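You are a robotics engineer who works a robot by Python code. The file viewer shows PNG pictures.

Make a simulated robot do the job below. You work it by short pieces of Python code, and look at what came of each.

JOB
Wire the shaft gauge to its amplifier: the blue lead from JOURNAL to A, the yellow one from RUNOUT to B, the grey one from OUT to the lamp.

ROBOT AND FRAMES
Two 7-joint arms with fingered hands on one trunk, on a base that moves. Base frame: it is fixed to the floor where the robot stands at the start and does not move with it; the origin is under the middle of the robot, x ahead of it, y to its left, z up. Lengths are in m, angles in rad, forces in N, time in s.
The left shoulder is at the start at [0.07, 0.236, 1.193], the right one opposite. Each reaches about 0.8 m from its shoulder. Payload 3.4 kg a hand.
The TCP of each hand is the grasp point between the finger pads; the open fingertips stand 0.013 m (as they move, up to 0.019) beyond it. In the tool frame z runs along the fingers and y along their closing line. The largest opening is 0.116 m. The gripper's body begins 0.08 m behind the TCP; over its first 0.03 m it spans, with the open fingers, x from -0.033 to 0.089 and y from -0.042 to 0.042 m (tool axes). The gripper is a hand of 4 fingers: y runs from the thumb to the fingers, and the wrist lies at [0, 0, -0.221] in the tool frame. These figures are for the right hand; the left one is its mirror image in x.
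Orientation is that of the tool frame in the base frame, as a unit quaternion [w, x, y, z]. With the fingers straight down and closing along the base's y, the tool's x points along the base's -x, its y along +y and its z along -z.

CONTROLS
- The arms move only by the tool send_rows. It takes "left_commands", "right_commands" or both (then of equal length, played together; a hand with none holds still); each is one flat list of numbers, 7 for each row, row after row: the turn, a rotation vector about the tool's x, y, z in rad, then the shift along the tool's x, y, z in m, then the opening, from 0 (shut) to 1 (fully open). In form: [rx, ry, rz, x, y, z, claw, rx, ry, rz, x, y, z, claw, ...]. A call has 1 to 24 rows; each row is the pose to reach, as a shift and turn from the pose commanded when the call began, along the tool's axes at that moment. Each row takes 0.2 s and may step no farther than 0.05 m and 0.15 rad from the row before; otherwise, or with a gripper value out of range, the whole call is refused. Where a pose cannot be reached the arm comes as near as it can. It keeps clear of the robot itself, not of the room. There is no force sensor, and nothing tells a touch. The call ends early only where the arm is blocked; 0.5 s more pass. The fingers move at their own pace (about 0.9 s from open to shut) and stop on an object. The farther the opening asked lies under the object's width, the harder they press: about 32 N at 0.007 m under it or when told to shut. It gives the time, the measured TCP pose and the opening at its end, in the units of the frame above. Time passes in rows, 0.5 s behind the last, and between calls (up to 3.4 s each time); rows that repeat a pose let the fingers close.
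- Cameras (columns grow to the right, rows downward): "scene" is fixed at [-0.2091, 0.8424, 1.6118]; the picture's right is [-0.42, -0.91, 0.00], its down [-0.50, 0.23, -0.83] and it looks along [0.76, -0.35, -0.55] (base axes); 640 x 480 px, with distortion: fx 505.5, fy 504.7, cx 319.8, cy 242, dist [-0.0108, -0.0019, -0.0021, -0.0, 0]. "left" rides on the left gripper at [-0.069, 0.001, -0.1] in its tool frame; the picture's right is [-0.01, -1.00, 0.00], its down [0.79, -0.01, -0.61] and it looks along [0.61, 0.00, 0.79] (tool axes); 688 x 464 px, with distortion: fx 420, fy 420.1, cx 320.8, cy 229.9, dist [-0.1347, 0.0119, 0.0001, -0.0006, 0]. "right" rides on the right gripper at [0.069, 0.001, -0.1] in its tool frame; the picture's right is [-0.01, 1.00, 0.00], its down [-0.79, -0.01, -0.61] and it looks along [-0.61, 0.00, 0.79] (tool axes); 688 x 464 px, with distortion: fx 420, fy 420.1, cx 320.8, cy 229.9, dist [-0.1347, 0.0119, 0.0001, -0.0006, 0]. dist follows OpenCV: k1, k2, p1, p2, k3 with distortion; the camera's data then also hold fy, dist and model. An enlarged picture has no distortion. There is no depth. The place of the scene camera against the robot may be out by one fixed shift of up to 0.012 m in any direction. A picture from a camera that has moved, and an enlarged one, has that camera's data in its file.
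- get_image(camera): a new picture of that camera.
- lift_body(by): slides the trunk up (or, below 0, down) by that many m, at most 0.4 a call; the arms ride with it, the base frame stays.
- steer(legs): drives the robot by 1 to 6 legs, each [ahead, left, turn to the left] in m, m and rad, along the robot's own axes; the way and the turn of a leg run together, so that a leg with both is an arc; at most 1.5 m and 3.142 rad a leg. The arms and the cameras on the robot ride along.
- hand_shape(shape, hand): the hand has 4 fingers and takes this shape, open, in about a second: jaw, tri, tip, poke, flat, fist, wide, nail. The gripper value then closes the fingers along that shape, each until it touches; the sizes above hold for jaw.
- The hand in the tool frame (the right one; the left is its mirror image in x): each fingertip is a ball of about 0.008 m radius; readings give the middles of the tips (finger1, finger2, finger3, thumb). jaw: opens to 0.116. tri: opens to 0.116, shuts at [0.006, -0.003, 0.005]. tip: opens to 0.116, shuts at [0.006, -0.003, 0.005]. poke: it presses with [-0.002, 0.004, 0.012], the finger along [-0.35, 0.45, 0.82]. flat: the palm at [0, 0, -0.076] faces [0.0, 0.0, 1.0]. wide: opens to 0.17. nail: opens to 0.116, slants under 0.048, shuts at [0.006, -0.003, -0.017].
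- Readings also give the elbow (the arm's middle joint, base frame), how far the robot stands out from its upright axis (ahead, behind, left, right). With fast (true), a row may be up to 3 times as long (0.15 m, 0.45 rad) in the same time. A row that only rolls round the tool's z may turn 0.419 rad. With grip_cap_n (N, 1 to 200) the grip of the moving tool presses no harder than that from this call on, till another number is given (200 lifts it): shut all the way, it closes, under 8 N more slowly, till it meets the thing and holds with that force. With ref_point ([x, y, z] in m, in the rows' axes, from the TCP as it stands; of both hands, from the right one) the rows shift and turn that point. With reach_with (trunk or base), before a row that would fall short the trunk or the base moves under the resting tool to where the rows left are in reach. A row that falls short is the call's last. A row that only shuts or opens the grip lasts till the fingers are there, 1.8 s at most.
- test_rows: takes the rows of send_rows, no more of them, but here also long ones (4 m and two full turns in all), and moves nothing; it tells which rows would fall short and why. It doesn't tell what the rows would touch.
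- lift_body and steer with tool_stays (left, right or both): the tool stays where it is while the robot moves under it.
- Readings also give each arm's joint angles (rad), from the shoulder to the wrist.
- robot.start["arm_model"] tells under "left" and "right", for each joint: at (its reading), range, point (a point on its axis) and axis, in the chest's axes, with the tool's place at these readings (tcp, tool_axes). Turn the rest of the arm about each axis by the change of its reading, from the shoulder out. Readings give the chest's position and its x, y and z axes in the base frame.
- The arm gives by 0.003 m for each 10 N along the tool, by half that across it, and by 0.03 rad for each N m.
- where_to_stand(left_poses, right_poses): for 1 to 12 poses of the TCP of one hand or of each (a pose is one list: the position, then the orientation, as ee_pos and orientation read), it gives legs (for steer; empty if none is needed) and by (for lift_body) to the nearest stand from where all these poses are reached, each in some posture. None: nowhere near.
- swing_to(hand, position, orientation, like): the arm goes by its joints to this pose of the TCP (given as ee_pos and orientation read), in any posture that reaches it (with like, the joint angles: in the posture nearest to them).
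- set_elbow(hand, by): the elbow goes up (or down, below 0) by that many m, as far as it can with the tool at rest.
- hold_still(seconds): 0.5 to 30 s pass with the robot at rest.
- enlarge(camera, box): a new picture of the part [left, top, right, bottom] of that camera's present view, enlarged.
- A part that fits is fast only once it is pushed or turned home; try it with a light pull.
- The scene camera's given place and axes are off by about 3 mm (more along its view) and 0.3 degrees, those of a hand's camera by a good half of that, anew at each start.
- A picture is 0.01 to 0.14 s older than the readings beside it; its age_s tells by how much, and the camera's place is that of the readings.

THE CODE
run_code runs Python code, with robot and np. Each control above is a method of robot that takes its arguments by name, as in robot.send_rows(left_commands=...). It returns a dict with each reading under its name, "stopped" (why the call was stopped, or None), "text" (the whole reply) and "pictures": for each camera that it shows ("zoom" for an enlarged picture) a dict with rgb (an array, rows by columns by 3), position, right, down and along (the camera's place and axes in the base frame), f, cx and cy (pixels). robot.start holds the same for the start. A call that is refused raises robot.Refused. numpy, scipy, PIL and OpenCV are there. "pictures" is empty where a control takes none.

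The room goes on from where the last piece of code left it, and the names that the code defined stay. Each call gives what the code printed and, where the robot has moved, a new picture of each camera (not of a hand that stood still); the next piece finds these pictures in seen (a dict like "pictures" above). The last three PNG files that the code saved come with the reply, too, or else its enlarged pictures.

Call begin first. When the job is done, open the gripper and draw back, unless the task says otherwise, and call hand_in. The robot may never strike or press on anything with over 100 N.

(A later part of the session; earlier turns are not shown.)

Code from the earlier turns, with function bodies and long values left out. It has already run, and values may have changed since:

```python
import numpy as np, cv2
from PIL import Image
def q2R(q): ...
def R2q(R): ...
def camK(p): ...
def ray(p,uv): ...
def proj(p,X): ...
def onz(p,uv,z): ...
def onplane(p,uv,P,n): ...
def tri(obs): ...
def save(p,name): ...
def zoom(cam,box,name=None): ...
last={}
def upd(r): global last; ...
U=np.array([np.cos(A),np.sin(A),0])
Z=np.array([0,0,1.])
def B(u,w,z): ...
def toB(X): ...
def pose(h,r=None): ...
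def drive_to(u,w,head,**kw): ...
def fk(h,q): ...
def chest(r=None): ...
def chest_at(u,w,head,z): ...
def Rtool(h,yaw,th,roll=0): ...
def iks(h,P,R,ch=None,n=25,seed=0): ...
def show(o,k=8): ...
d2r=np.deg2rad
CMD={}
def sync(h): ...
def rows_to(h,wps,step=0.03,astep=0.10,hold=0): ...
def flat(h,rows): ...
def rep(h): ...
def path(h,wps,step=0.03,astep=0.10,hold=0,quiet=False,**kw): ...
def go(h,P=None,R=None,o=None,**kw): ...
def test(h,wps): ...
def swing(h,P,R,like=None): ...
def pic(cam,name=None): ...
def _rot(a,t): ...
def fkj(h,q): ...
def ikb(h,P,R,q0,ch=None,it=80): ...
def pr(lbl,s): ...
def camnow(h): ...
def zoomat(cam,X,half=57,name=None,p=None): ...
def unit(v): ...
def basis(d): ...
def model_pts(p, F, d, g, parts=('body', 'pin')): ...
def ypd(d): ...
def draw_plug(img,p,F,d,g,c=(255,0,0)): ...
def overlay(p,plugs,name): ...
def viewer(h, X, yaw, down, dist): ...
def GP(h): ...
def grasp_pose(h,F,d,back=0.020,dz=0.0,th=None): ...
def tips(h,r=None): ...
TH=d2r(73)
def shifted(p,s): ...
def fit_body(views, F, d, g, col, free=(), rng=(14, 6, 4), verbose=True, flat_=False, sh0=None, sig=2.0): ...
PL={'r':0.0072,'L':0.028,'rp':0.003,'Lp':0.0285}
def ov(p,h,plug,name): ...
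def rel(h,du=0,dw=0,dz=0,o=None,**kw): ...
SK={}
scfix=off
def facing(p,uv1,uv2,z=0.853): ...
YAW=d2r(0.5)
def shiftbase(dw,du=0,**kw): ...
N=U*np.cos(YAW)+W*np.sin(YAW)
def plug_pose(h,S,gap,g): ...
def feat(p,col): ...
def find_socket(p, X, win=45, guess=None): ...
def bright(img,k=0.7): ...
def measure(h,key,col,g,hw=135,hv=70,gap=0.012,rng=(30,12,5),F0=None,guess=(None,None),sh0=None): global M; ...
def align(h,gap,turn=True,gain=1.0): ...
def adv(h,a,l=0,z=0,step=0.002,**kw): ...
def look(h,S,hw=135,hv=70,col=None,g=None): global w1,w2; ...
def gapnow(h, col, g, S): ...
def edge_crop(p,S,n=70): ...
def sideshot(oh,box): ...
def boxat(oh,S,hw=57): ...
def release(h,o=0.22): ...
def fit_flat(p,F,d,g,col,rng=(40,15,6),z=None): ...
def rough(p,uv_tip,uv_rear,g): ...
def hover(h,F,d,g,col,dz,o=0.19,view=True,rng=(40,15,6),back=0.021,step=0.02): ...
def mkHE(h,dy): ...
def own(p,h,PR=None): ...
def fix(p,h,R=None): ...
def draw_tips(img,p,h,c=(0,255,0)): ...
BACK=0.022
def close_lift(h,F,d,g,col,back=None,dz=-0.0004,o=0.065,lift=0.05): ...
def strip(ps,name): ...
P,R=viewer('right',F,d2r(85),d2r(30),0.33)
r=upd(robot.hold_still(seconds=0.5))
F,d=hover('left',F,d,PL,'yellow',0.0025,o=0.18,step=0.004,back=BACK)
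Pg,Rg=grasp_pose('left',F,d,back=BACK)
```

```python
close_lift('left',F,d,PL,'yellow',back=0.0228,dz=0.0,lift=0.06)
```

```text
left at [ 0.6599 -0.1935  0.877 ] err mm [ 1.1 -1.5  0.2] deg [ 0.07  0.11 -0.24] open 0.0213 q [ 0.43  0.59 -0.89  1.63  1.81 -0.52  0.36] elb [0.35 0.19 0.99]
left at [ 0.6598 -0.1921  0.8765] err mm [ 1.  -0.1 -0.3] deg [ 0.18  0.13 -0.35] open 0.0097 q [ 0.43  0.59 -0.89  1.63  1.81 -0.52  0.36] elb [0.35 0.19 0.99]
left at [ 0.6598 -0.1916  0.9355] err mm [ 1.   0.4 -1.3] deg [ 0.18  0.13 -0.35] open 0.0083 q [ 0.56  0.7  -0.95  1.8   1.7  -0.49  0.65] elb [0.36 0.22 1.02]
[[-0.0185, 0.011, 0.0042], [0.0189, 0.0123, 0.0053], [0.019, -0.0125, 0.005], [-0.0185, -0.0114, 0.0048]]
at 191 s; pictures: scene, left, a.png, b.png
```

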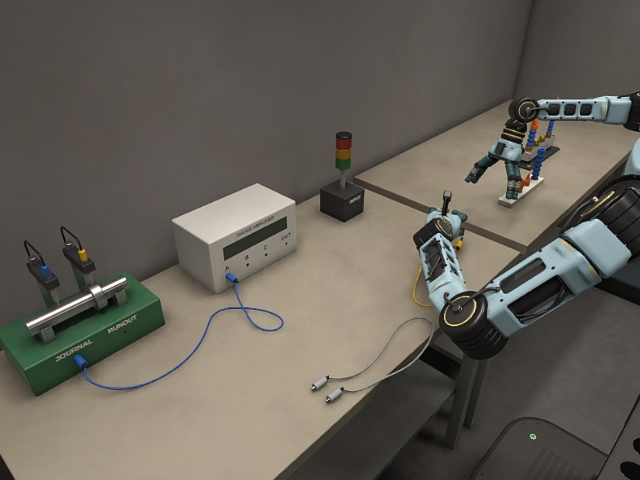

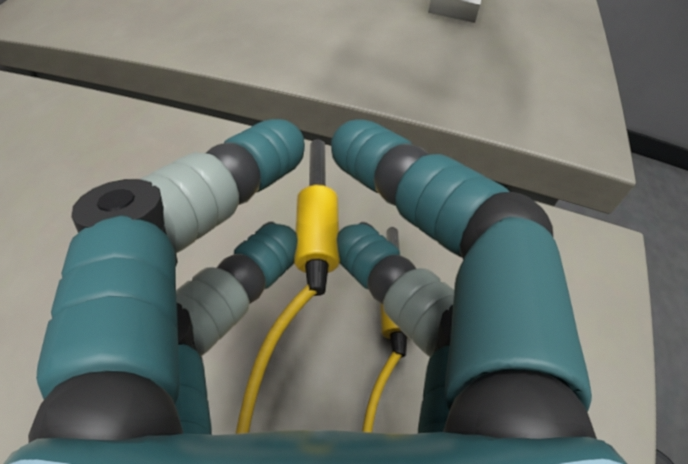

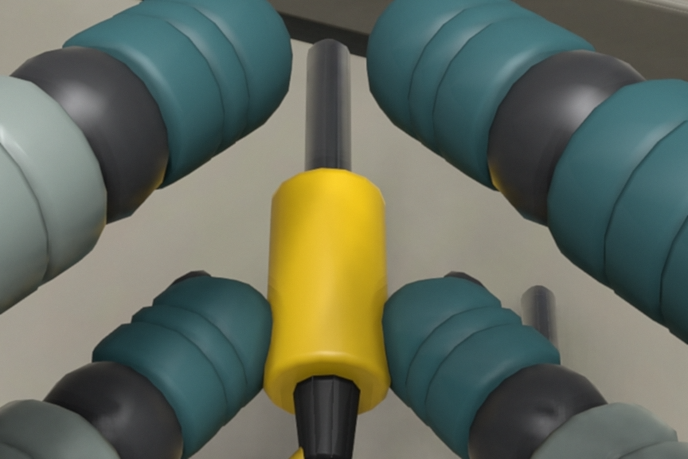

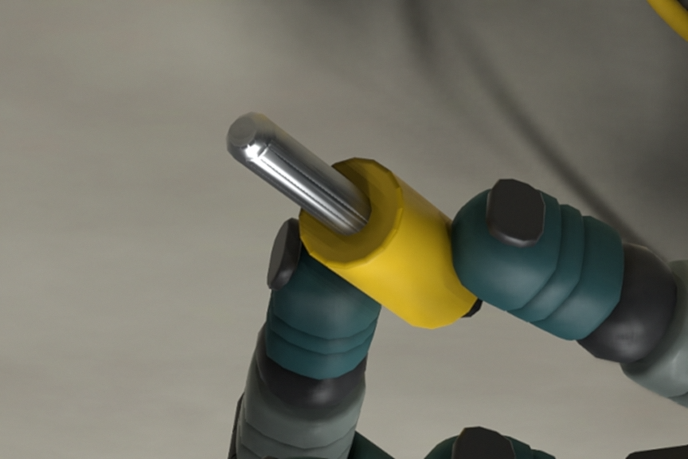

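```python
go('right',B(.62,-.42,1.13),Rtool('left',d2r(70),d2r(25)))
path('left',[(B(.72,-.16,1.02),Rtool('left',d2r(-55),TH),0.065),(B(.77,-.11,1.04),Rtool('left',d2r(-25),TH),0.065),(B(.79,-.08,1.04),Rtool('left',YAW,TH),0.065)],step=0.02,astep=0.08)
r=drive_to(0.167,0.17,0.020); sync('left'); sync('right'); rep('right'); rep('left')
```

```text
right at [ 0.6221 -0.4204  1.1311] err mm [ 2.1 -0.4  1.1] deg [ 0.08 -0.2   0.03] open 0.1155 q [ 1.63  1.27 -1.21  1.92 -1.2   1.56  1.09] elb [ 0.35 -0.67  1.22]
left at [ 0.7906 -0.0835  1.0398] err mm [ 0.6 -3.5 -0.2] deg [ 0.22  0.18 -0.11] open 0.0077 q [ 0.46  0.21 -0.63  1.91 -0.34 -1.14  2.29] elb [0.37 0.1  0.97]
robot at [0.1657 0.1746] 0.016000000000000014
right at [ 0.6186 -0.0607  1.1328] err mm [0. 0. 0.] deg [0. 0. 0.] open 0.1155 q [ 1.63  1.27 -1.21  1.92 -1.2   1.56  1.09] elb [ 0.35 -0.31  1.22]
left at [0.7892 0.2761 1.0381] err mm [0. 0. 0.] deg [0. 0. 0.] open 0.0077 q [ 0.46  0.21 -0.63  1.91 -0.34 -1.13  2.3 ] elb [0.37 0.45 0.97]
at 199 s; pictures: scene, right, left
```

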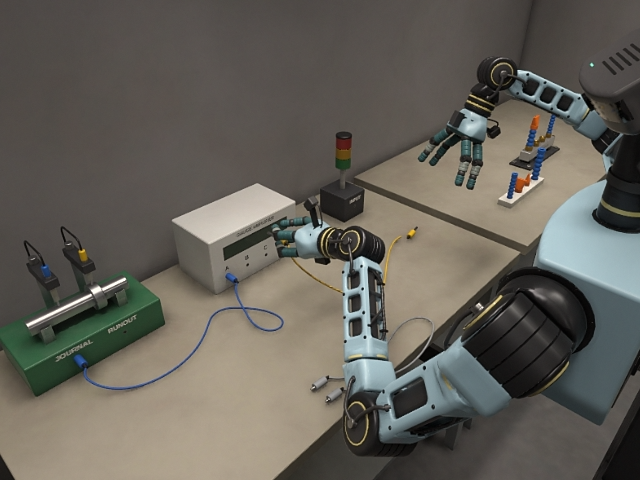

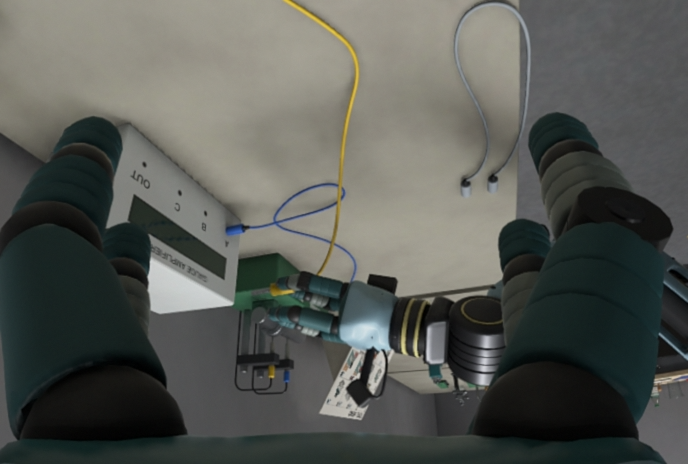

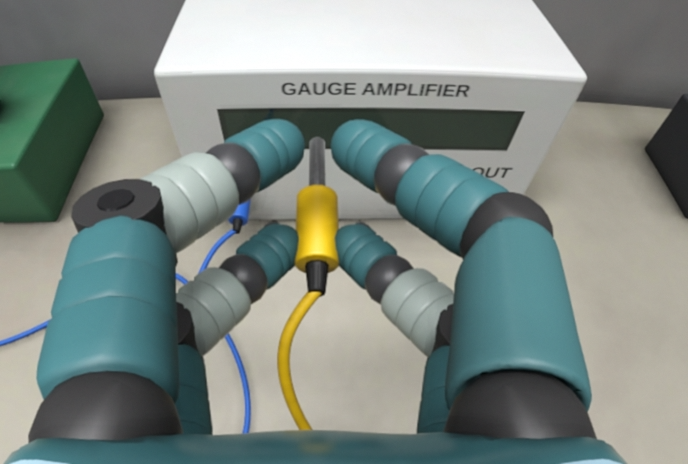

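```python
r=drive_to(0.167,0.492,0.016); sync('left'); sync('right'); rep('right'); rep('left')
```

```text
robot at [0.1688 0.4886] 0.010000000000000009
right at [0.6187 0.2451 1.1314] err mm [0. 0. 0.] deg [0. 0. 0.] open 0.1155 q [ 1.63  1.27 -1.21  1.92 -1.2   1.56  1.09] elb [0.35 0.   1.22]
left at [0.7908 0.5834 1.0399] err mm [0. 0. 0.] deg [0. 0. 0.] open 0.0081 q [ 0.46  0.21 -0.63  1.91 -0.35 -1.13  2.3 ] elb [0.37 0.77 0.97]
at 204 s; pictures: scene, right, left
```

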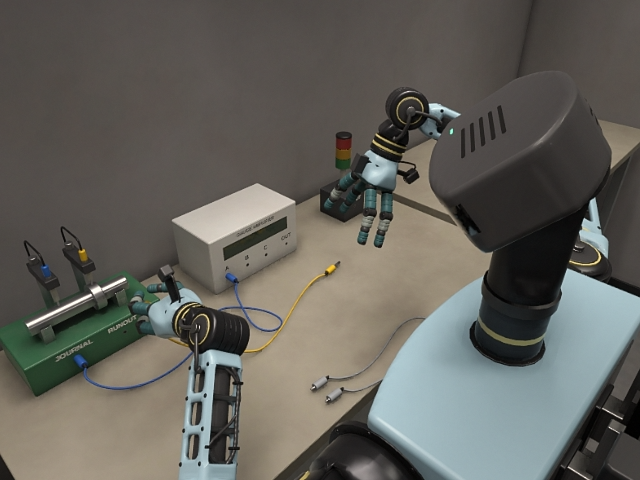

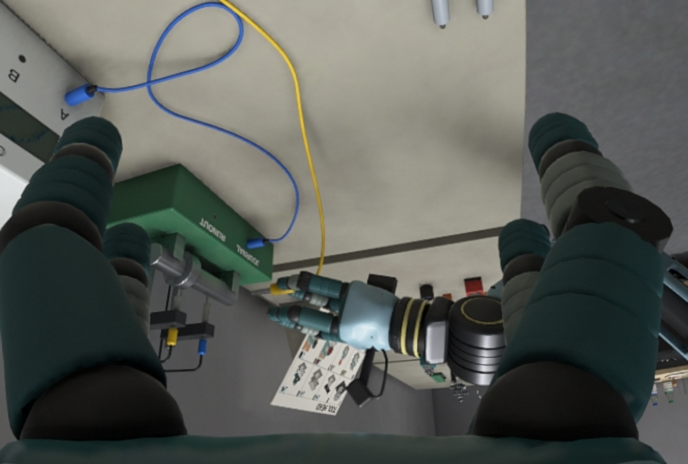

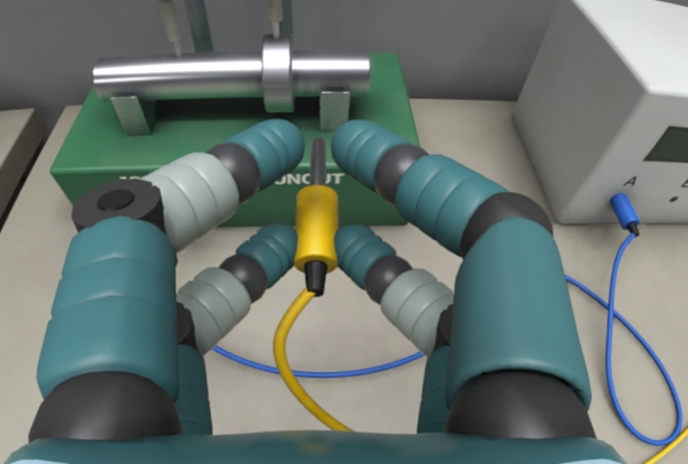

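```python
SK['R']=B(0.9205,0.596,0.890)
Pi,Ri=plug_pose('left',SK['R'],0.014,PL)
path('left',[(Pi-N*0.04+Z*0.04,Ri,0.065),(Pi-N*0.02+Z*0.004,Ri,0.065)],step=0.015)
P,R=viewer('right',SK['R']-U*0.02,d2r(60),d2r(21),0.33); print(toB(P))
path('right',[(P+B(-0.05,0,0.10),R,1.0),(P,R,1.0)])
go('left',Pi,Ri,step=0.01)
measure('left','R','yellow',PL);
```

```text
left at [0.8368 0.5949 0.9119] err mm [-0.8 -0.4 -0.7] deg [ 0.19 -0.07  0.04] open 0.0081 q [ 0.42  0.16 -0.63  1.47 -0.56 -0.74  2.55] elb [0.37 0.75 0.96]
[0.8028 0.4247 0.9587]
right at [0.802  0.4269 0.9605] err mm [-0.8  2.1  1.8] deg [-0.01  0.19  0.01] open 0.1155 q [ 1.36  0.49 -1.39  1.2  -1.57  1.07  1.18] elb [0.49 0.15 1.15]
left at [0.8573 0.597  0.909 ] err mm [-0.3  1.5  0.4] deg [ 0.13 -0.06  0.13] open 0.0082 q [ 0.47  0.13 -0.62  1.36 -0.57 -0.69  2.56] elb [0.38 0.75 0.97]
F [0.8797 0.5954 0.8891] yaw -0.4 pitch 1.7 {} med res px 0.49 shift mm [array([ 0.6, -0.2,  0. ])]
socket [0.9212 0.5952 0.8895] [0.0004, 0.0004] | socket - tip mm: along 12.5 left -0.2 up -0.5
at 211 s; pictures: scene, right, left, a.png, b.png
```

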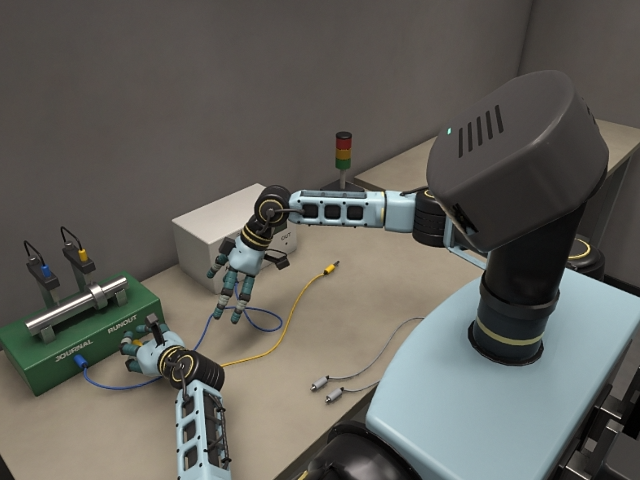

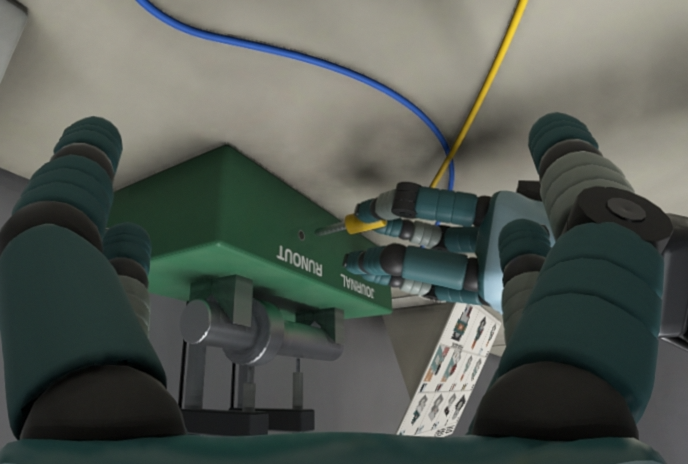

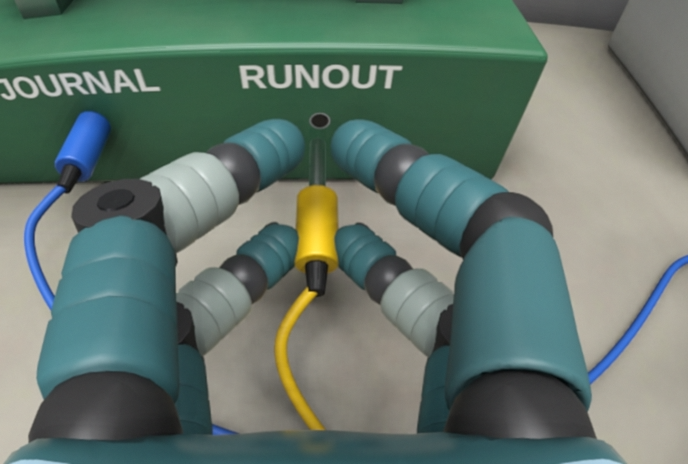

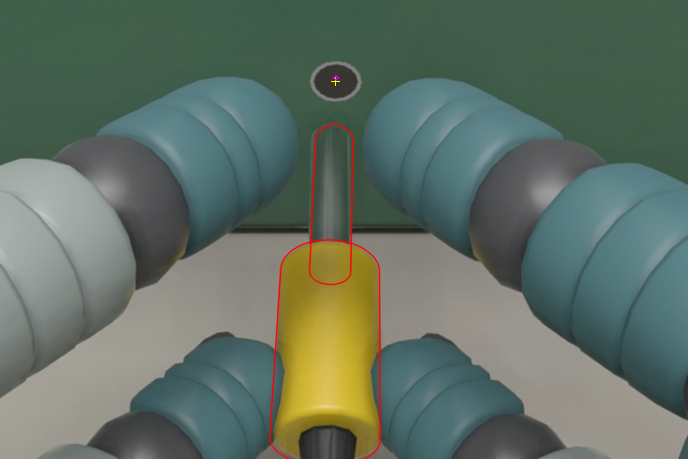

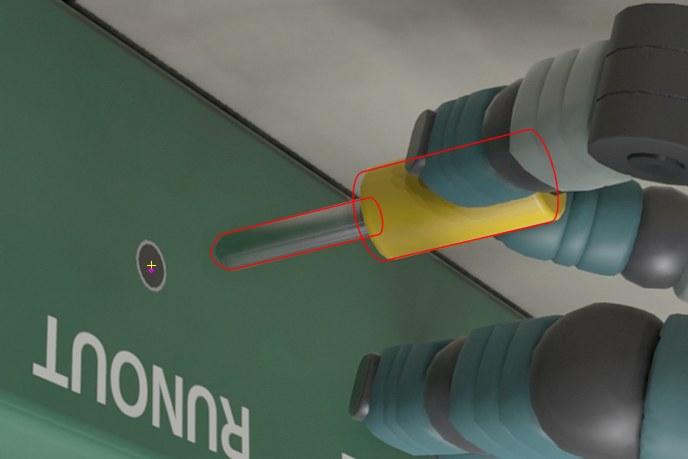

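```python
SK['R']=M['S'].copy()
align('left',0.0045)
measure('left','R','yellow',PL);
```

```text
left at [0.8659 0.5951 0.908 ] err mm [-0.3  0.6 -1.7] deg [ 0.06  0.13 -0.23] open 0.0082 q [ 0.51  0.11 -0.62  1.32 -0.52 -0.72  2.52] elb [0.39 0.74 0.97]
F [0.8878 0.595  0.8894] yaw 1.2 pitch -0.4 {} med res px 0.51 shift mm [array([ 0.2, -0.1,  0. ])]
socket [0.9222 0.5959 0.8896] [0.0001, 0.0001] | socket - tip mm: along 5.3 left 0.2 up 0.4
at 212 s; pictures: scene, left, a.png, b.png
```

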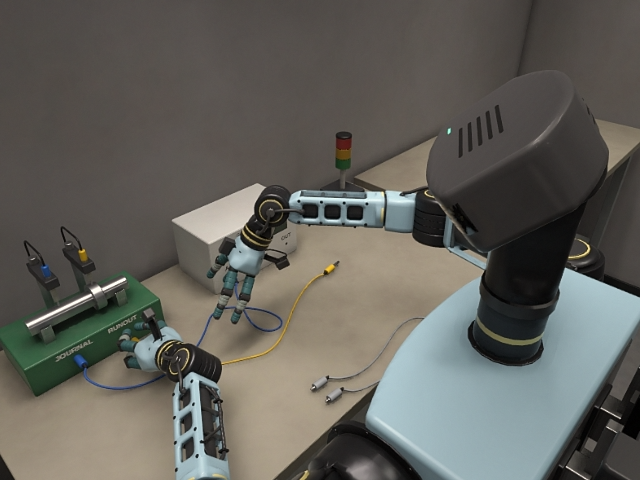

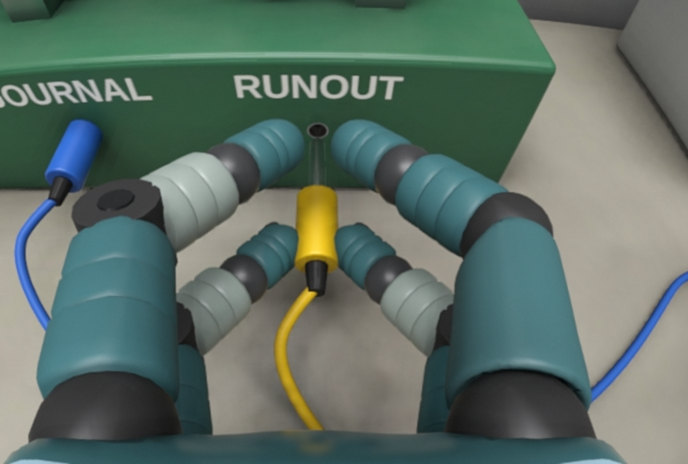

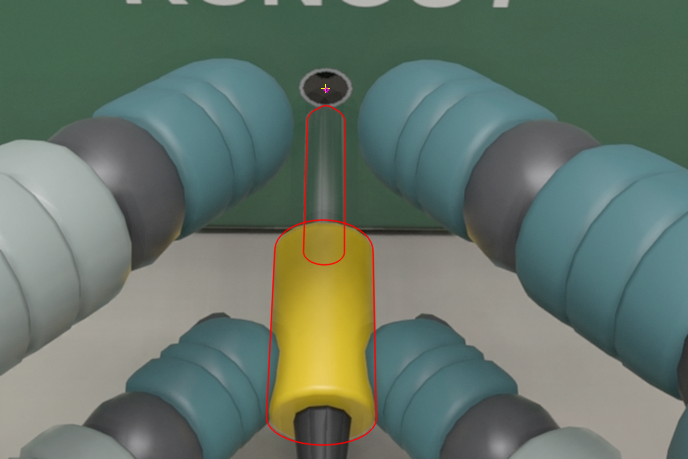

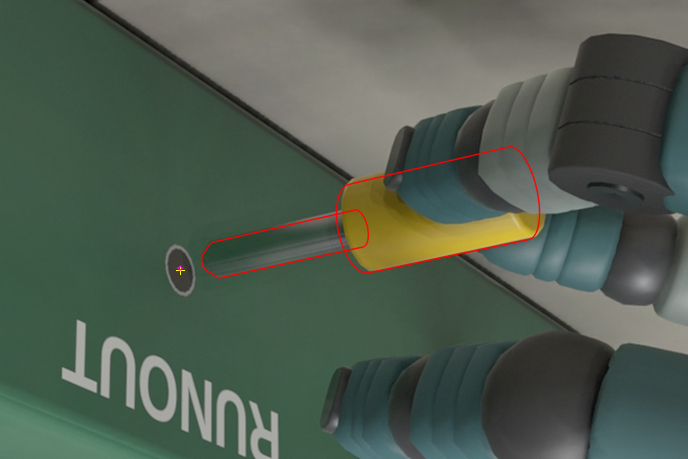

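```python
SKm=M['S'].copy(); Phome=CMD['left'][0]+N*((M['S']-M['F'])@N)
adv('left',0.010,0.0001,0.0001); adv('left',0.014)
look('left',SKm); print('to home',(Phome-CMD['left'][0])@N)
```

```text
left at [0.8765 0.5942 0.9107] err mm [ 0.3 -0.5  0.9] deg [0.04 0.14 0.17] open 0.0082 q [ 0.54  0.09 -0.61  1.26 -0.53 -0.7   2.53] elb [0.4  0.74 0.98]
left at [0.8883 0.5947 0.9086] err mm [-1.9 -0.2 -1.2] deg [0.04 0.14 0.17] open 0.0078 q [ 0.58  0.06 -0.6   1.18 -0.53 -0.67  2.54] elb [0.4  0.73 0.99]
[[-0.0185, 0.011, 0.0042], [0.0188, 0.0123, 0.005], [0.0185, -0.0121, 0.005], [-0.0185, -0.0114, 0.0048]]
to home 0.010316767934364647
at 215 s; pictures: scene, left, a.png, b.png
```

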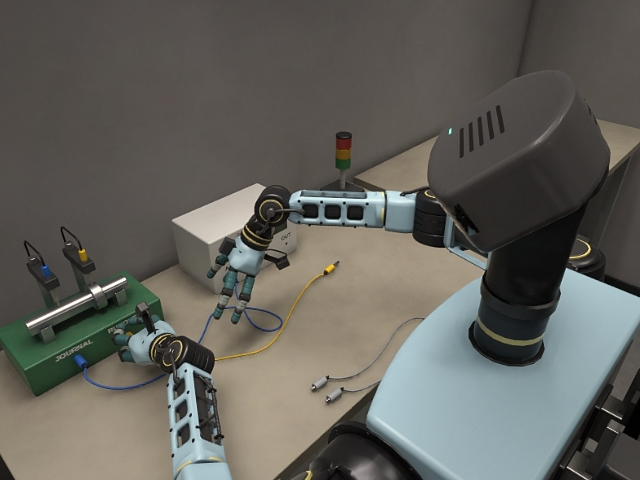

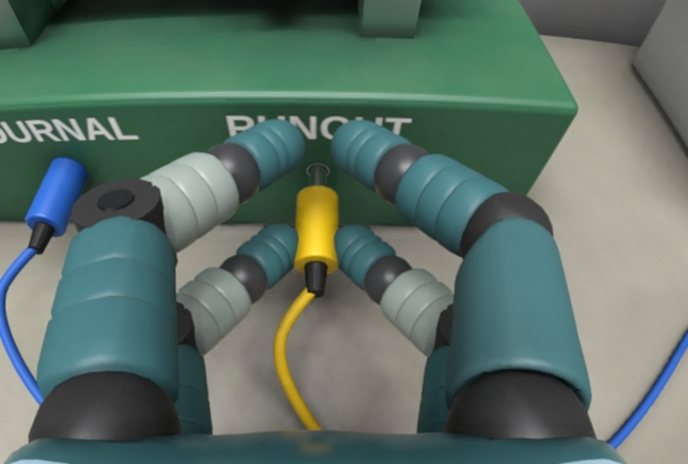

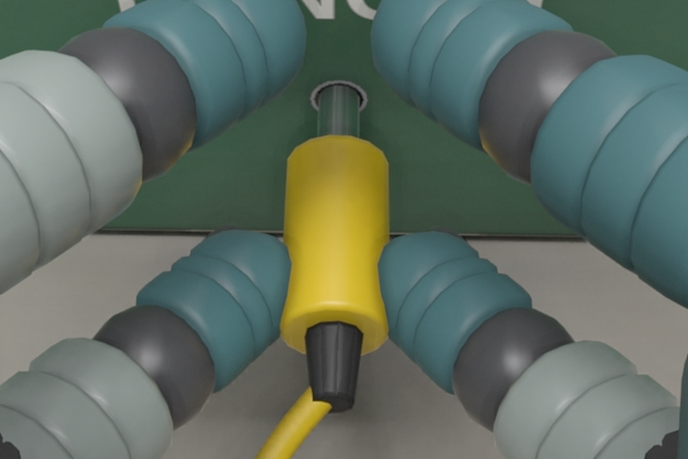

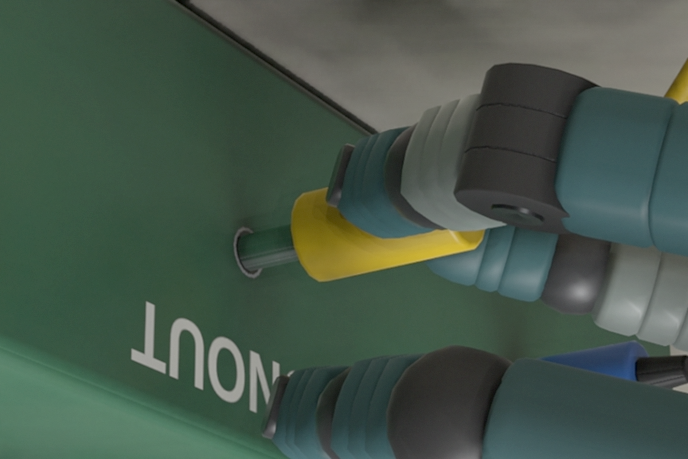

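```python
def strip(ps,name,x0=172):
    ims=[bright(p['rgb'])[60:400,x0:x0+344] for p in ps]
    while len(ims)%2: ims.append(ims[-1]*0)
    Image.fromarray(np.vstack([np.hstack(ims[i:i+2]) for i in range(0,len(ims),2)])).save(name)
bx=boxat('right',SKm); ps=[]
for a in [0.013,0.002,0.002,0.0015]:
    adv('left',a,step=0.0015); ps.append(zoom('right',bx))
strip(ps,'a.png'); print(last['left_fingertips'])
```

```text
left at [0.9002 0.5956 0.9093] err mm [-3.   0.7 -0.5] deg [0.11 0.54 0.17] open 0.0079 q [ 0.63  0.04 -0.59  1.1  -0.53 -0.64  2.54] elb [0.41 0.72 0.99]
left at [0.9008 0.5942 0.9095] err mm [-4.3 -0.8 -0.3] deg [0.11 0.54 0.17] open 0.0078 q [ 0.63  0.04 -0.59  1.09 -0.53 -0.64  2.54] elb [0.42 0.72 0.99]
left at [0.9012 0.5941 0.9097] err mm [-6.  -0.9 -0.1] deg [0.07 0.46 0.  ] open 0.008 q [ 0.64  0.04 -0.59  1.08 -0.54 -0.63  2.54] elb [0.42 0.72 1.  ]
left at [0.9013 0.5939 0.9098] err mm [-7.4 -1.1  0. ] deg [0.14 0.28 0.08] open 0.008 q [ 0.64  0.04 -0.59  1.08 -0.54 -0.62  2.54] elb [0.42 0.72 1.  ]
[[-0.0186, 0.0119, 0.0037], [0.0188, 0.0123, 0.005], [0.0185, -0.0121, 0.005], [-0.0177, -0.0107, 0.0035]]
at 219 s; pictures: scene, left, a.png
```

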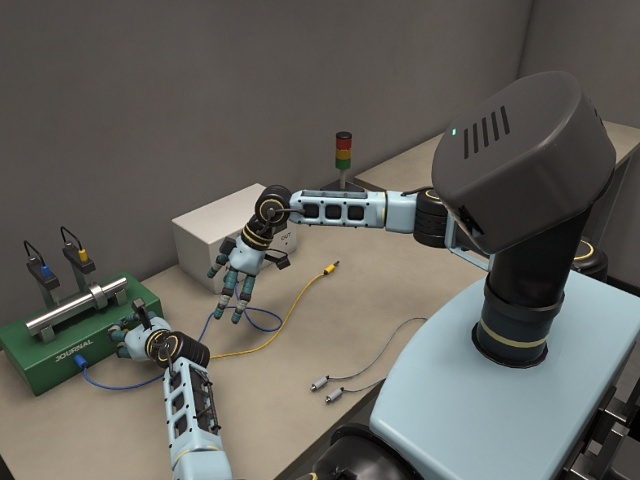

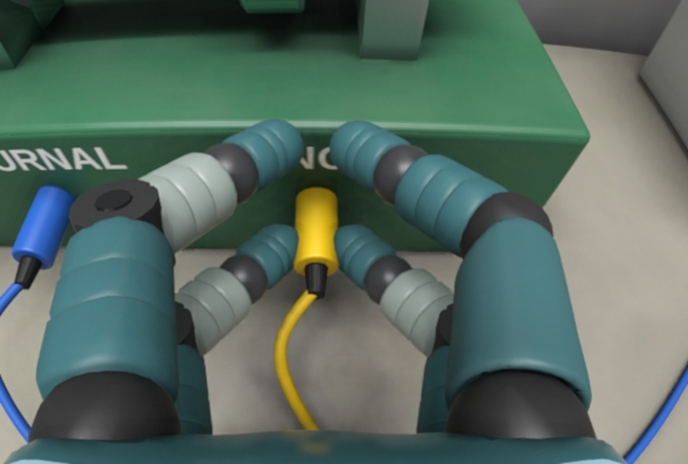

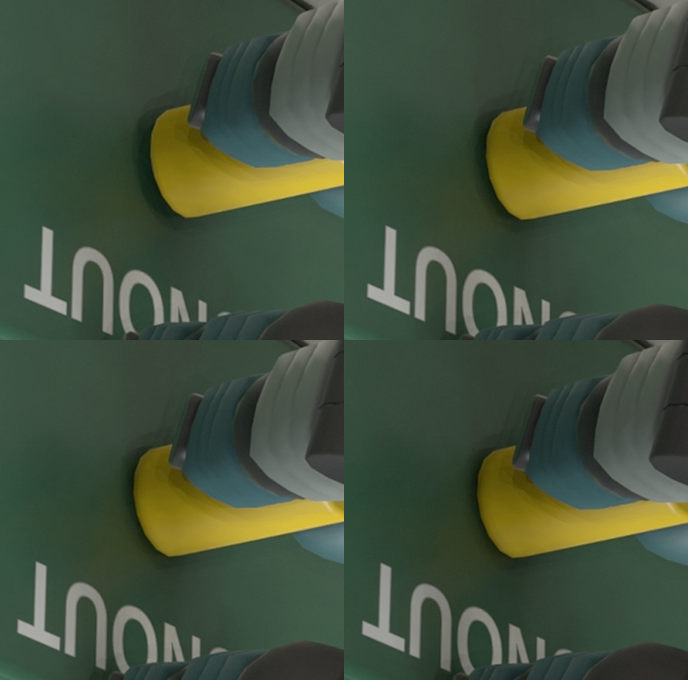

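```python
ps=[]
adv('left',-0.0095,-0.0005,step=0.002); ps.append(zoom('right',bx))
adv('left',0.008,step=0.002); ps.append(zoom('right',bx))
adv('left',-0.0055,step=0.002); ps.append(zoom('right',bx))
release('left'); go('left',o=0.6,quiet=True)
ps.append(zoom('right',bx))
strip(ps,'a.png')
```

```text
left at [0.901  0.595  0.9095] err mm [ 1.9  0.6 -0.3] deg [0.03 0.07 0.19] open 0.006 q [ 0.63  0.06 -0.62  1.11 -0.54 -0.64  2.57] elb [0.41 0.73 0.99]
left at [0.901  0.5941 0.9093] err mm [-6.1 -0.3 -0.5] deg [0.11 0.12 0.08] open 0.0084 q [ 0.65  0.04 -0.61  1.08 -0.54 -0.63  2.57] elb [0.41 0.72 1.  ]
left at [0.9007 0.5945 0.9092] err mm [-0.9  0.  -0.6] deg [0.11 0.12 0.08] open 0.0083 q [ 0.63  0.05 -0.61  1.11 -0.53 -0.64  2.56] elb [0.41 0.73 0.99]
left at [0.8316 0.5951 0.9794] err mm [-0.1  1.3 -0.4] deg [0.04 0.14 0.17] open 0.0244 q [ 0.48  0.18 -0.62  1.65 -0.38 -0.96  2.37] elb [0.38 0.76 0.97]
at 227 s; pictures: scene, left, a.png
```

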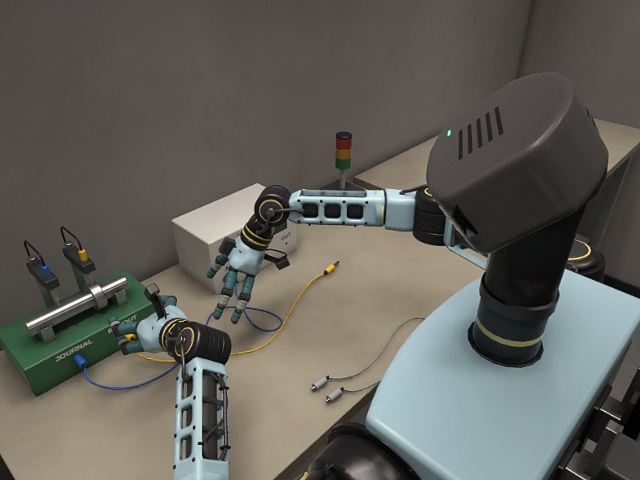

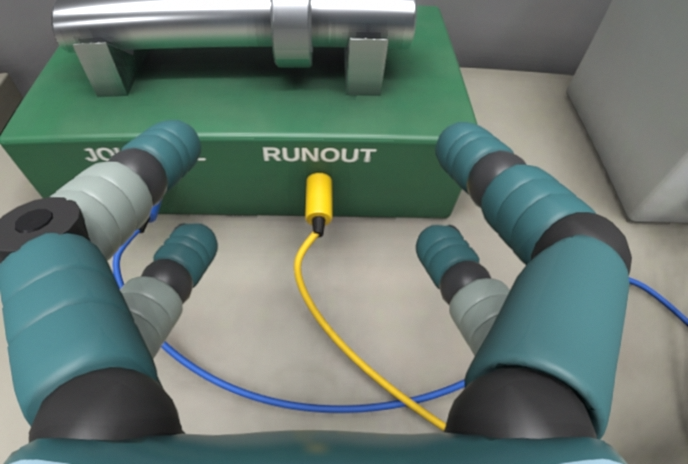

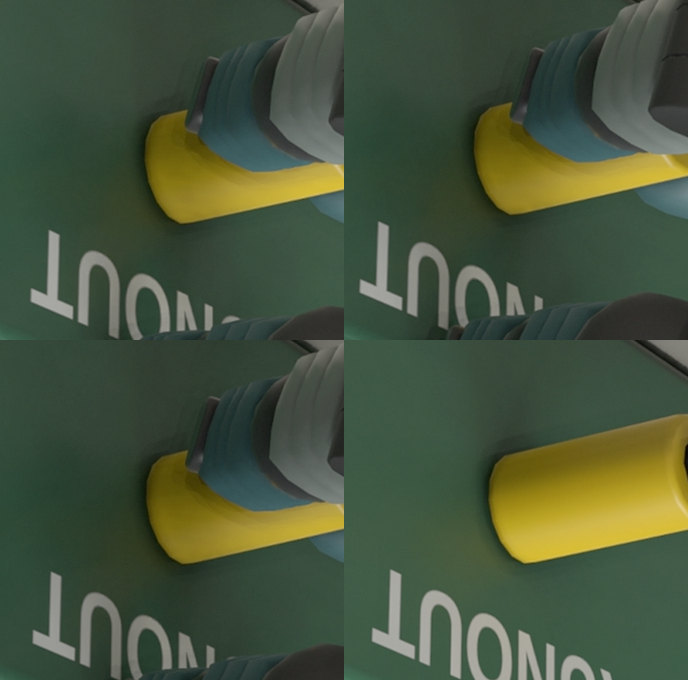

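```python
P,R=CMD['right']
path('right',[(P+B(-0.05,0,0.08),R,1.0),(B(.64,.26,1.10),Rtool('left',d2r(70),d2r(28)),1.0)])
path('left',[(B(.79,.58,1.01),Rtool('left',d2r(-25),TH),0.6),(B(.73,.52,1.02),Rtool('left',d2r(-60),TH),0.6)],step=0.02,astep=0.08)
sc=shifted(pic('scene'),scfix)
F,d=rough(sc,(339,262),(324,274),PL); print(toB(F),ypd(d))
r=drive_to(0.167,0.16,0.010); sync('left'); sync('right'); rep('right'); rep('left')
```

```text
right at [0.6407 0.2634 1.0992] err mm [ 0.7  3.4 -0.8] deg [ 0.16 -0.29 -0.15] open 0.1155 q [ 1.53  1.24 -1.22  1.9  -1.24  1.44  1.06] elb [0.36 0.01 1.2 ]
left at [0.73   0.52   1.0193] err mm [ 0.  -0.  -0.7] deg [-0.15  0.14 -0.09] open 0.0701 q [ 0.88  0.83 -1.08  1.8   1.67 -0.41  1.  ] elb [0.4  0.91 1.08]
len 0.06400753947197474
[0.7987 0.101  0.8573] (np.float64(-83.05980755500364), np.float64(0.0))
robot at [0.1671 0.1596] 0.018000000000000016
right at [ 0.6409 -0.068   1.0997] err mm [0. 0. 0.] deg [0. 0. 0.] open 0.1155 q [ 1.52  1.24 -1.22  1.9  -1.24  1.44  1.06] elb [ 0.36 -0.33  1.21]
left at [0.7281 0.1891 1.0178] err mm [0. 0. 0.] deg [0. 0. 0.] open 0.0701 q [ 0.88  0.83 -1.08  1.8   1.67 -0.41  1.  ] elb [0.4  0.58 1.08]
at 237 s; pictures: scene, right, left
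```

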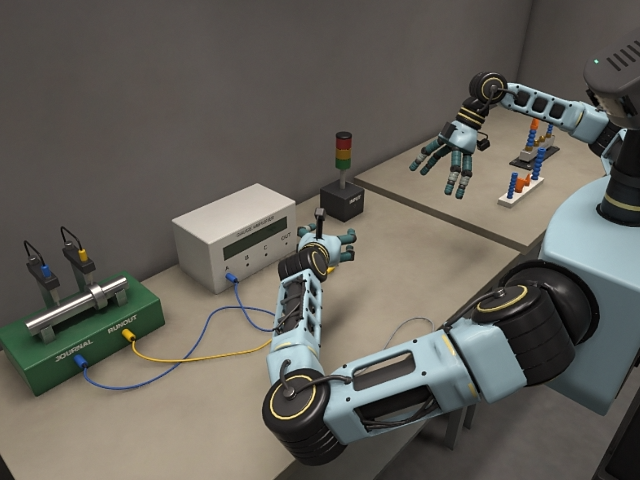

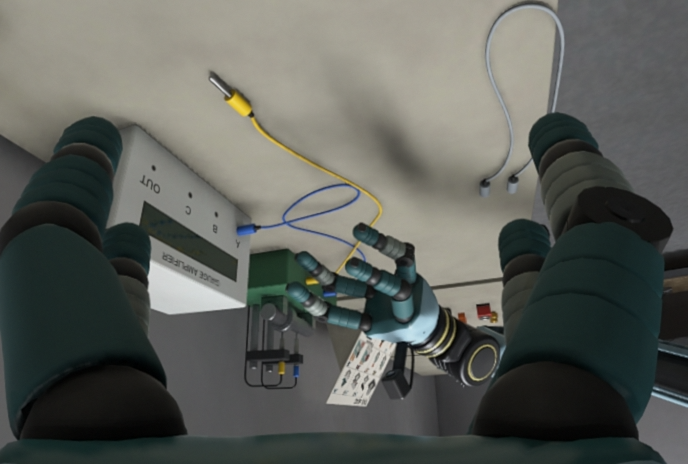

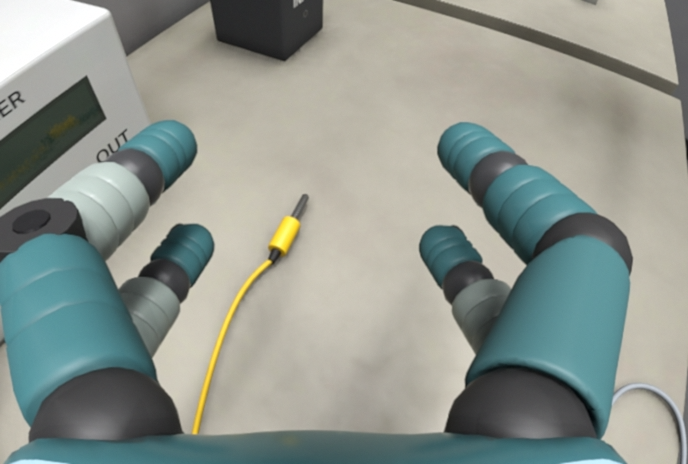

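```python
F,d=rough(own(seen['left'],'left'),(306,195),(272,262),PL); print(toB(F),ypd(d))
Pg,Rg=grasp_pose('left',F,d)
q=last['left_joint angles']
for (u,w,hd,z) in [(.167,.16,0,1.19),(.167,.16,0,1.10),(.185,.14,0,1.10),(.16,.13,-.3,1.13),(.16,.13,-.3,1.19),(.185,.14,0,1.06)]:
    pr(str((u,w,hd,z)),ikb('left',Pg,Rg,q,chest_at(u,w,hd,z)))
```

```text
len 0.06652122544060762
[0.8022 0.0989 0.8573] (np.float64(-79.90232526181576), np.float64(0.0))
(0.167, 0.16, 0, 1.19) err0.010 m0.31 [ 0.96 -0.03 -0.5   0.35  1.77 -1.13 -0.19] elb [0.47 0.37 1.06]
(0.167, 0.16, 0, 1.1) err0.000 m0.57 [ 0.98  0.17 -0.78  0.78  1.95 -1.04  0.16] elb [0.47 0.42 0.97]
(0.185, 0.14, 0, 1.1) err0.000 m0.68 [ 0.9   0.28 -0.78  0.98  1.94 -1.02  0.23] elb [0.48 0.43 0.95]
(0.16, 0.13, -0.3, 1.13) err0.000 m0.95 [ 0.56  0.61 -0.41  1.23  1.91 -1.03  0.24] elb [0.48 0.43 0.95]
(0.16, 0.13, -0.3, 1.19) err0.000 m0.91 [ 0.55  0.51 -0.39  1.03  1.91 -1.05  0.05] elb [0.47 0.41 1.  ]
(0.185, 0.14, 0, 1.06) err0.000 m0.73 [ 0.95  0.33 -0.79  1.07  1.93 -1.02  0.35] elb [0.48 0.44 0.92]
at 237 s; pictures: none, as the robot has not moved
```

```python
r=drive_to(0.15,0.135,-0.30); sync('left'); sync('right'); rep('right'); rep('left')
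P,R=viewer('right',F,d2r(55),d2r(28),0.38); print(toB(P))
pr('view',ikb('right',P,R,last['right_joint angles']))
go('right',P,R,astep=0.08)
Pg,Rg=grasp_pose('left',F,d,dz=0.10); go('left',Pg,Rg,o=0.18,astep=0.08,hold=3)
F,d=hover('left',F,d,PL,'yellow',0.035,o=0.18,back=BACK)
```

```text
robot at [0.1524 0.1306] -0.299
right at [ 0.5297 -0.2306  1.0996] err mm [0. 0. 0.] deg [0. 0. 0.] open 0.1155 q [ 1.52  1.24 -1.22  1.9  -1.24  1.44  1.06] elb [ 0.18 -0.39  1.21]
left at [ 0.6937 -0.0128  1.0177] err mm [0. 0. 0.] deg [0. 0. 0.] open 0.0701 q [ 0.88  0.83 -1.08  1.8   1.67 -0.41  1.  ] elb [0.5  0.46 1.08]
[ 0.6703 -0.0912  0.973 ]
view err0.000 m0.84 [ 1.5   0.55 -1.54  1.43 -1.46  1.17  1.14] elb [ 0.35 -0.31  1.18]
right at [ 0.6696 -0.0895  0.9706] err mm [-0.7  1.8 -2.4] deg [-0.3   0.05  0.09] open 0.1155 q [ 1.4   0.56 -1.4   1.45 -1.56  1.24  1.16] elb [ 0.35 -0.3   1.16]
left at [0.7999 0.1162 0.9767] err mm [ 0.9 -1.2 -0.1] deg [-0.34  0.04  0.13] open 0.0201 q [ 0.71  0.79 -0.7   1.29  2.17 -0.88  0.25] elb [0.48 0.46 1.06]
left at [0.798  0.12   0.9129] err mm [-0.6  0.6  1.1] deg [-0.45  0.04  0.24] open 0.0201 q [ 0.65  0.7  -0.7   1.13  2.22 -0.9   0.05] elb [0.48 0.45 1.04]
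free-depth z 0.8562 F [0.8037 0.0981 0.8573] yaw -81.3
at 245 s; pictures: scene, right, left, a.png, b.png
```

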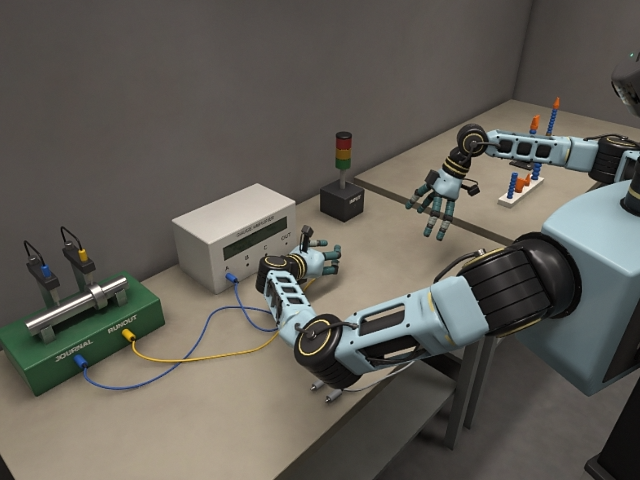

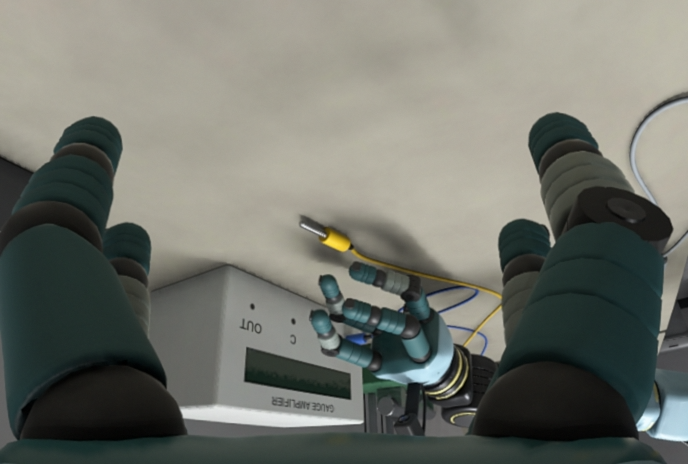

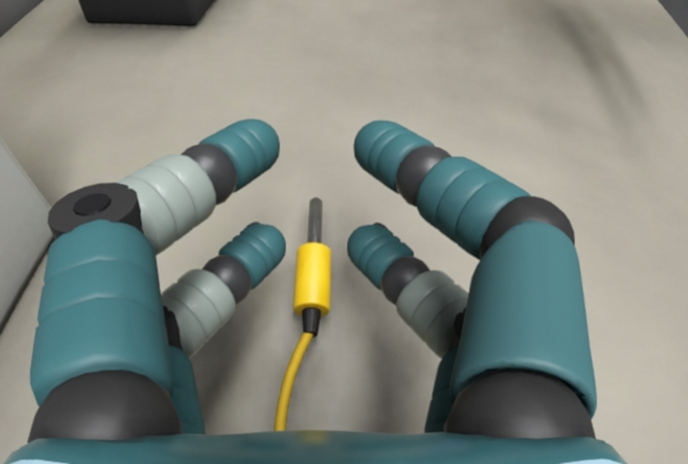

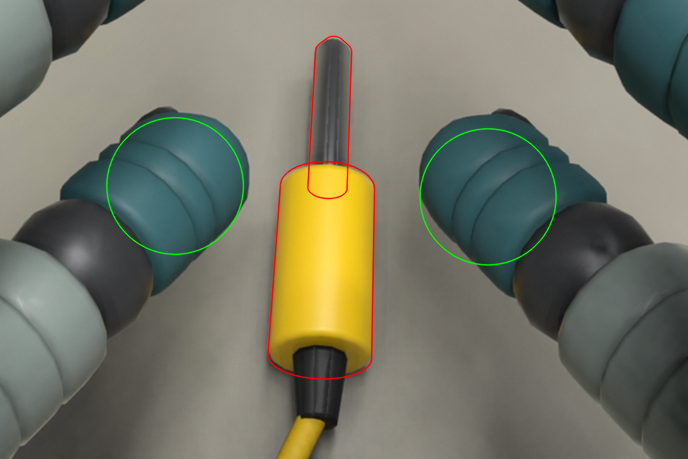

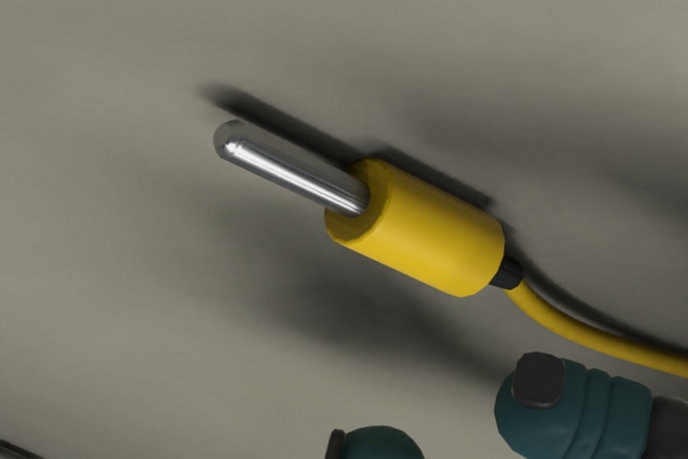

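```python
F,d=hover('left',F,d,PL,'yellow',0.016,o=0.18,step=0.008,back=0.023)
F,d=hover('left',F,d,PL,'yellow',0.002,o=0.18,step=0.004,back=0.023)
Pg,Rg=grasp_pose('left',F,d,back=0.023); print('left to go',toB(Pg-CMD['left'][0])*1e3)
```

```text
left at [0.8009 0.1186 0.8937] err mm [ 0.5 -1.1  0.9] deg [-0.08 -0.23  0.1 ] open 0.0201 q [ 0.67  0.64 -0.7   1.    2.22 -0.97 -0.04] elb [0.48 0.43 1.04]
free-depth z 0.8560 F [0.8028 0.0996 0.8573] yaw -81.2
left at [0.8001 0.1214 0.8801] err mm [0.6 0.3 1.3] deg [-0.19 -0.24  0.06] open 0.0201 q [ 0.67  0.61 -0.68  0.95  2.22 -0.99 -0.08] elb [0.48 0.43 1.03]
free-depth z 0.8553 F [0.8019 0.0988 0.8573] yaw -81.1
left to go [-0.9554 -0.8776 -2.    ]
at 247 s; pictures: scene, left, a.png, b.png
```

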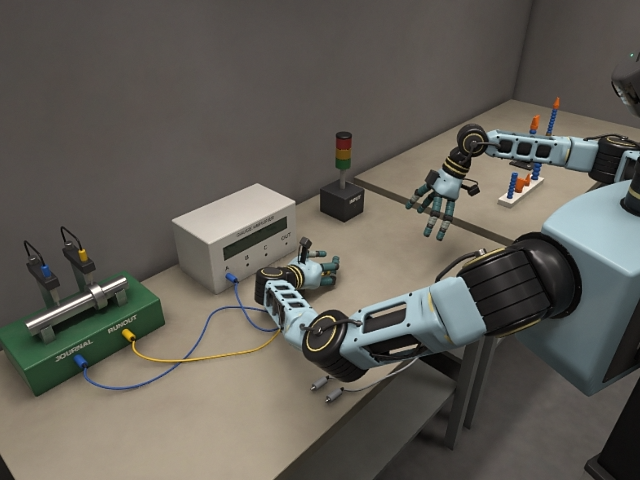

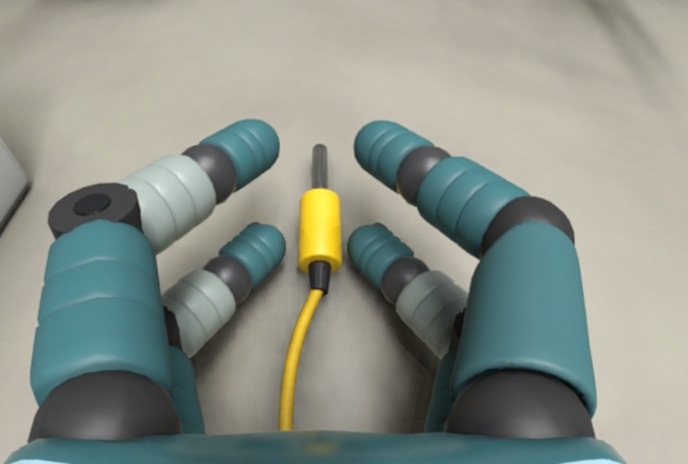

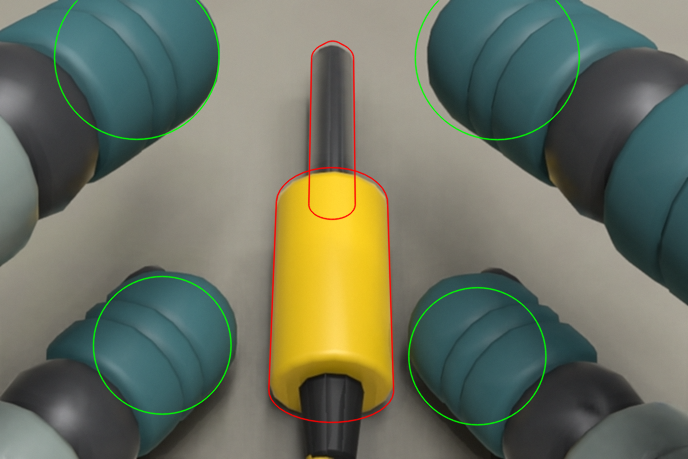

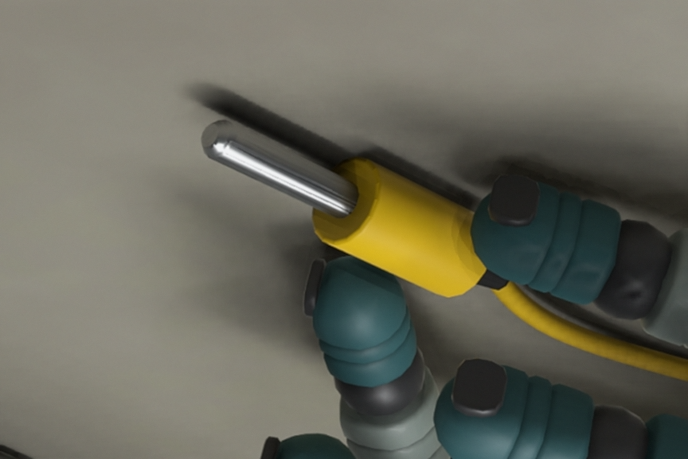

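```python
w=fix(zoomat('left',F-d*0.005,120),'left'); F,d=fit_flat(w,F,d,PL,'yellow',rng=(12,6),z=0.8553)
close_lift('left',F,d,PL,'yellow',back=0.0232,dz=0.0,lift=0.06)
```

```text
free-depth z 0.8553 F [0.8021 0.0974 0.8553] yaw -81.1
left at [0.7995 0.1195 0.876 ] err mm [0.8 0.4 1.2] deg [-0.13 -0.31  0.03] open 0.0201 q [ 0.67  0.6  -0.68  0.93  2.22 -0.99 -0.09] elb [0.49 0.42 1.03]
left at [0.7991 0.1191 0.8757] err mm [0.4 0.1 0.9] deg [-0.07 -0.13 -0.02] open 0.0109 q [ 0.67  0.6  -0.68  0.93  2.22 -0.99 -0.09] elb [0.49 0.42 1.03]
left at [0.7993 0.1184 0.9356] err mm [ 0.6 -0.7  0.8] deg [-0.08 -0.23 -0.14] open 0.0103 q [ 0.7   0.72 -0.72  1.16  2.22 -0.93  0.1 ] elb [0.49 0.45 1.05]
[[-0.0197, 0.0045, 0.0006], [0.0186, 0.0121, 0.0039], [0.0184, -0.0126, 0.0039], [-0.0183, -0.0072, 0.0019]]
at 253 s; pictures: scene, left, a.png, b.png
```

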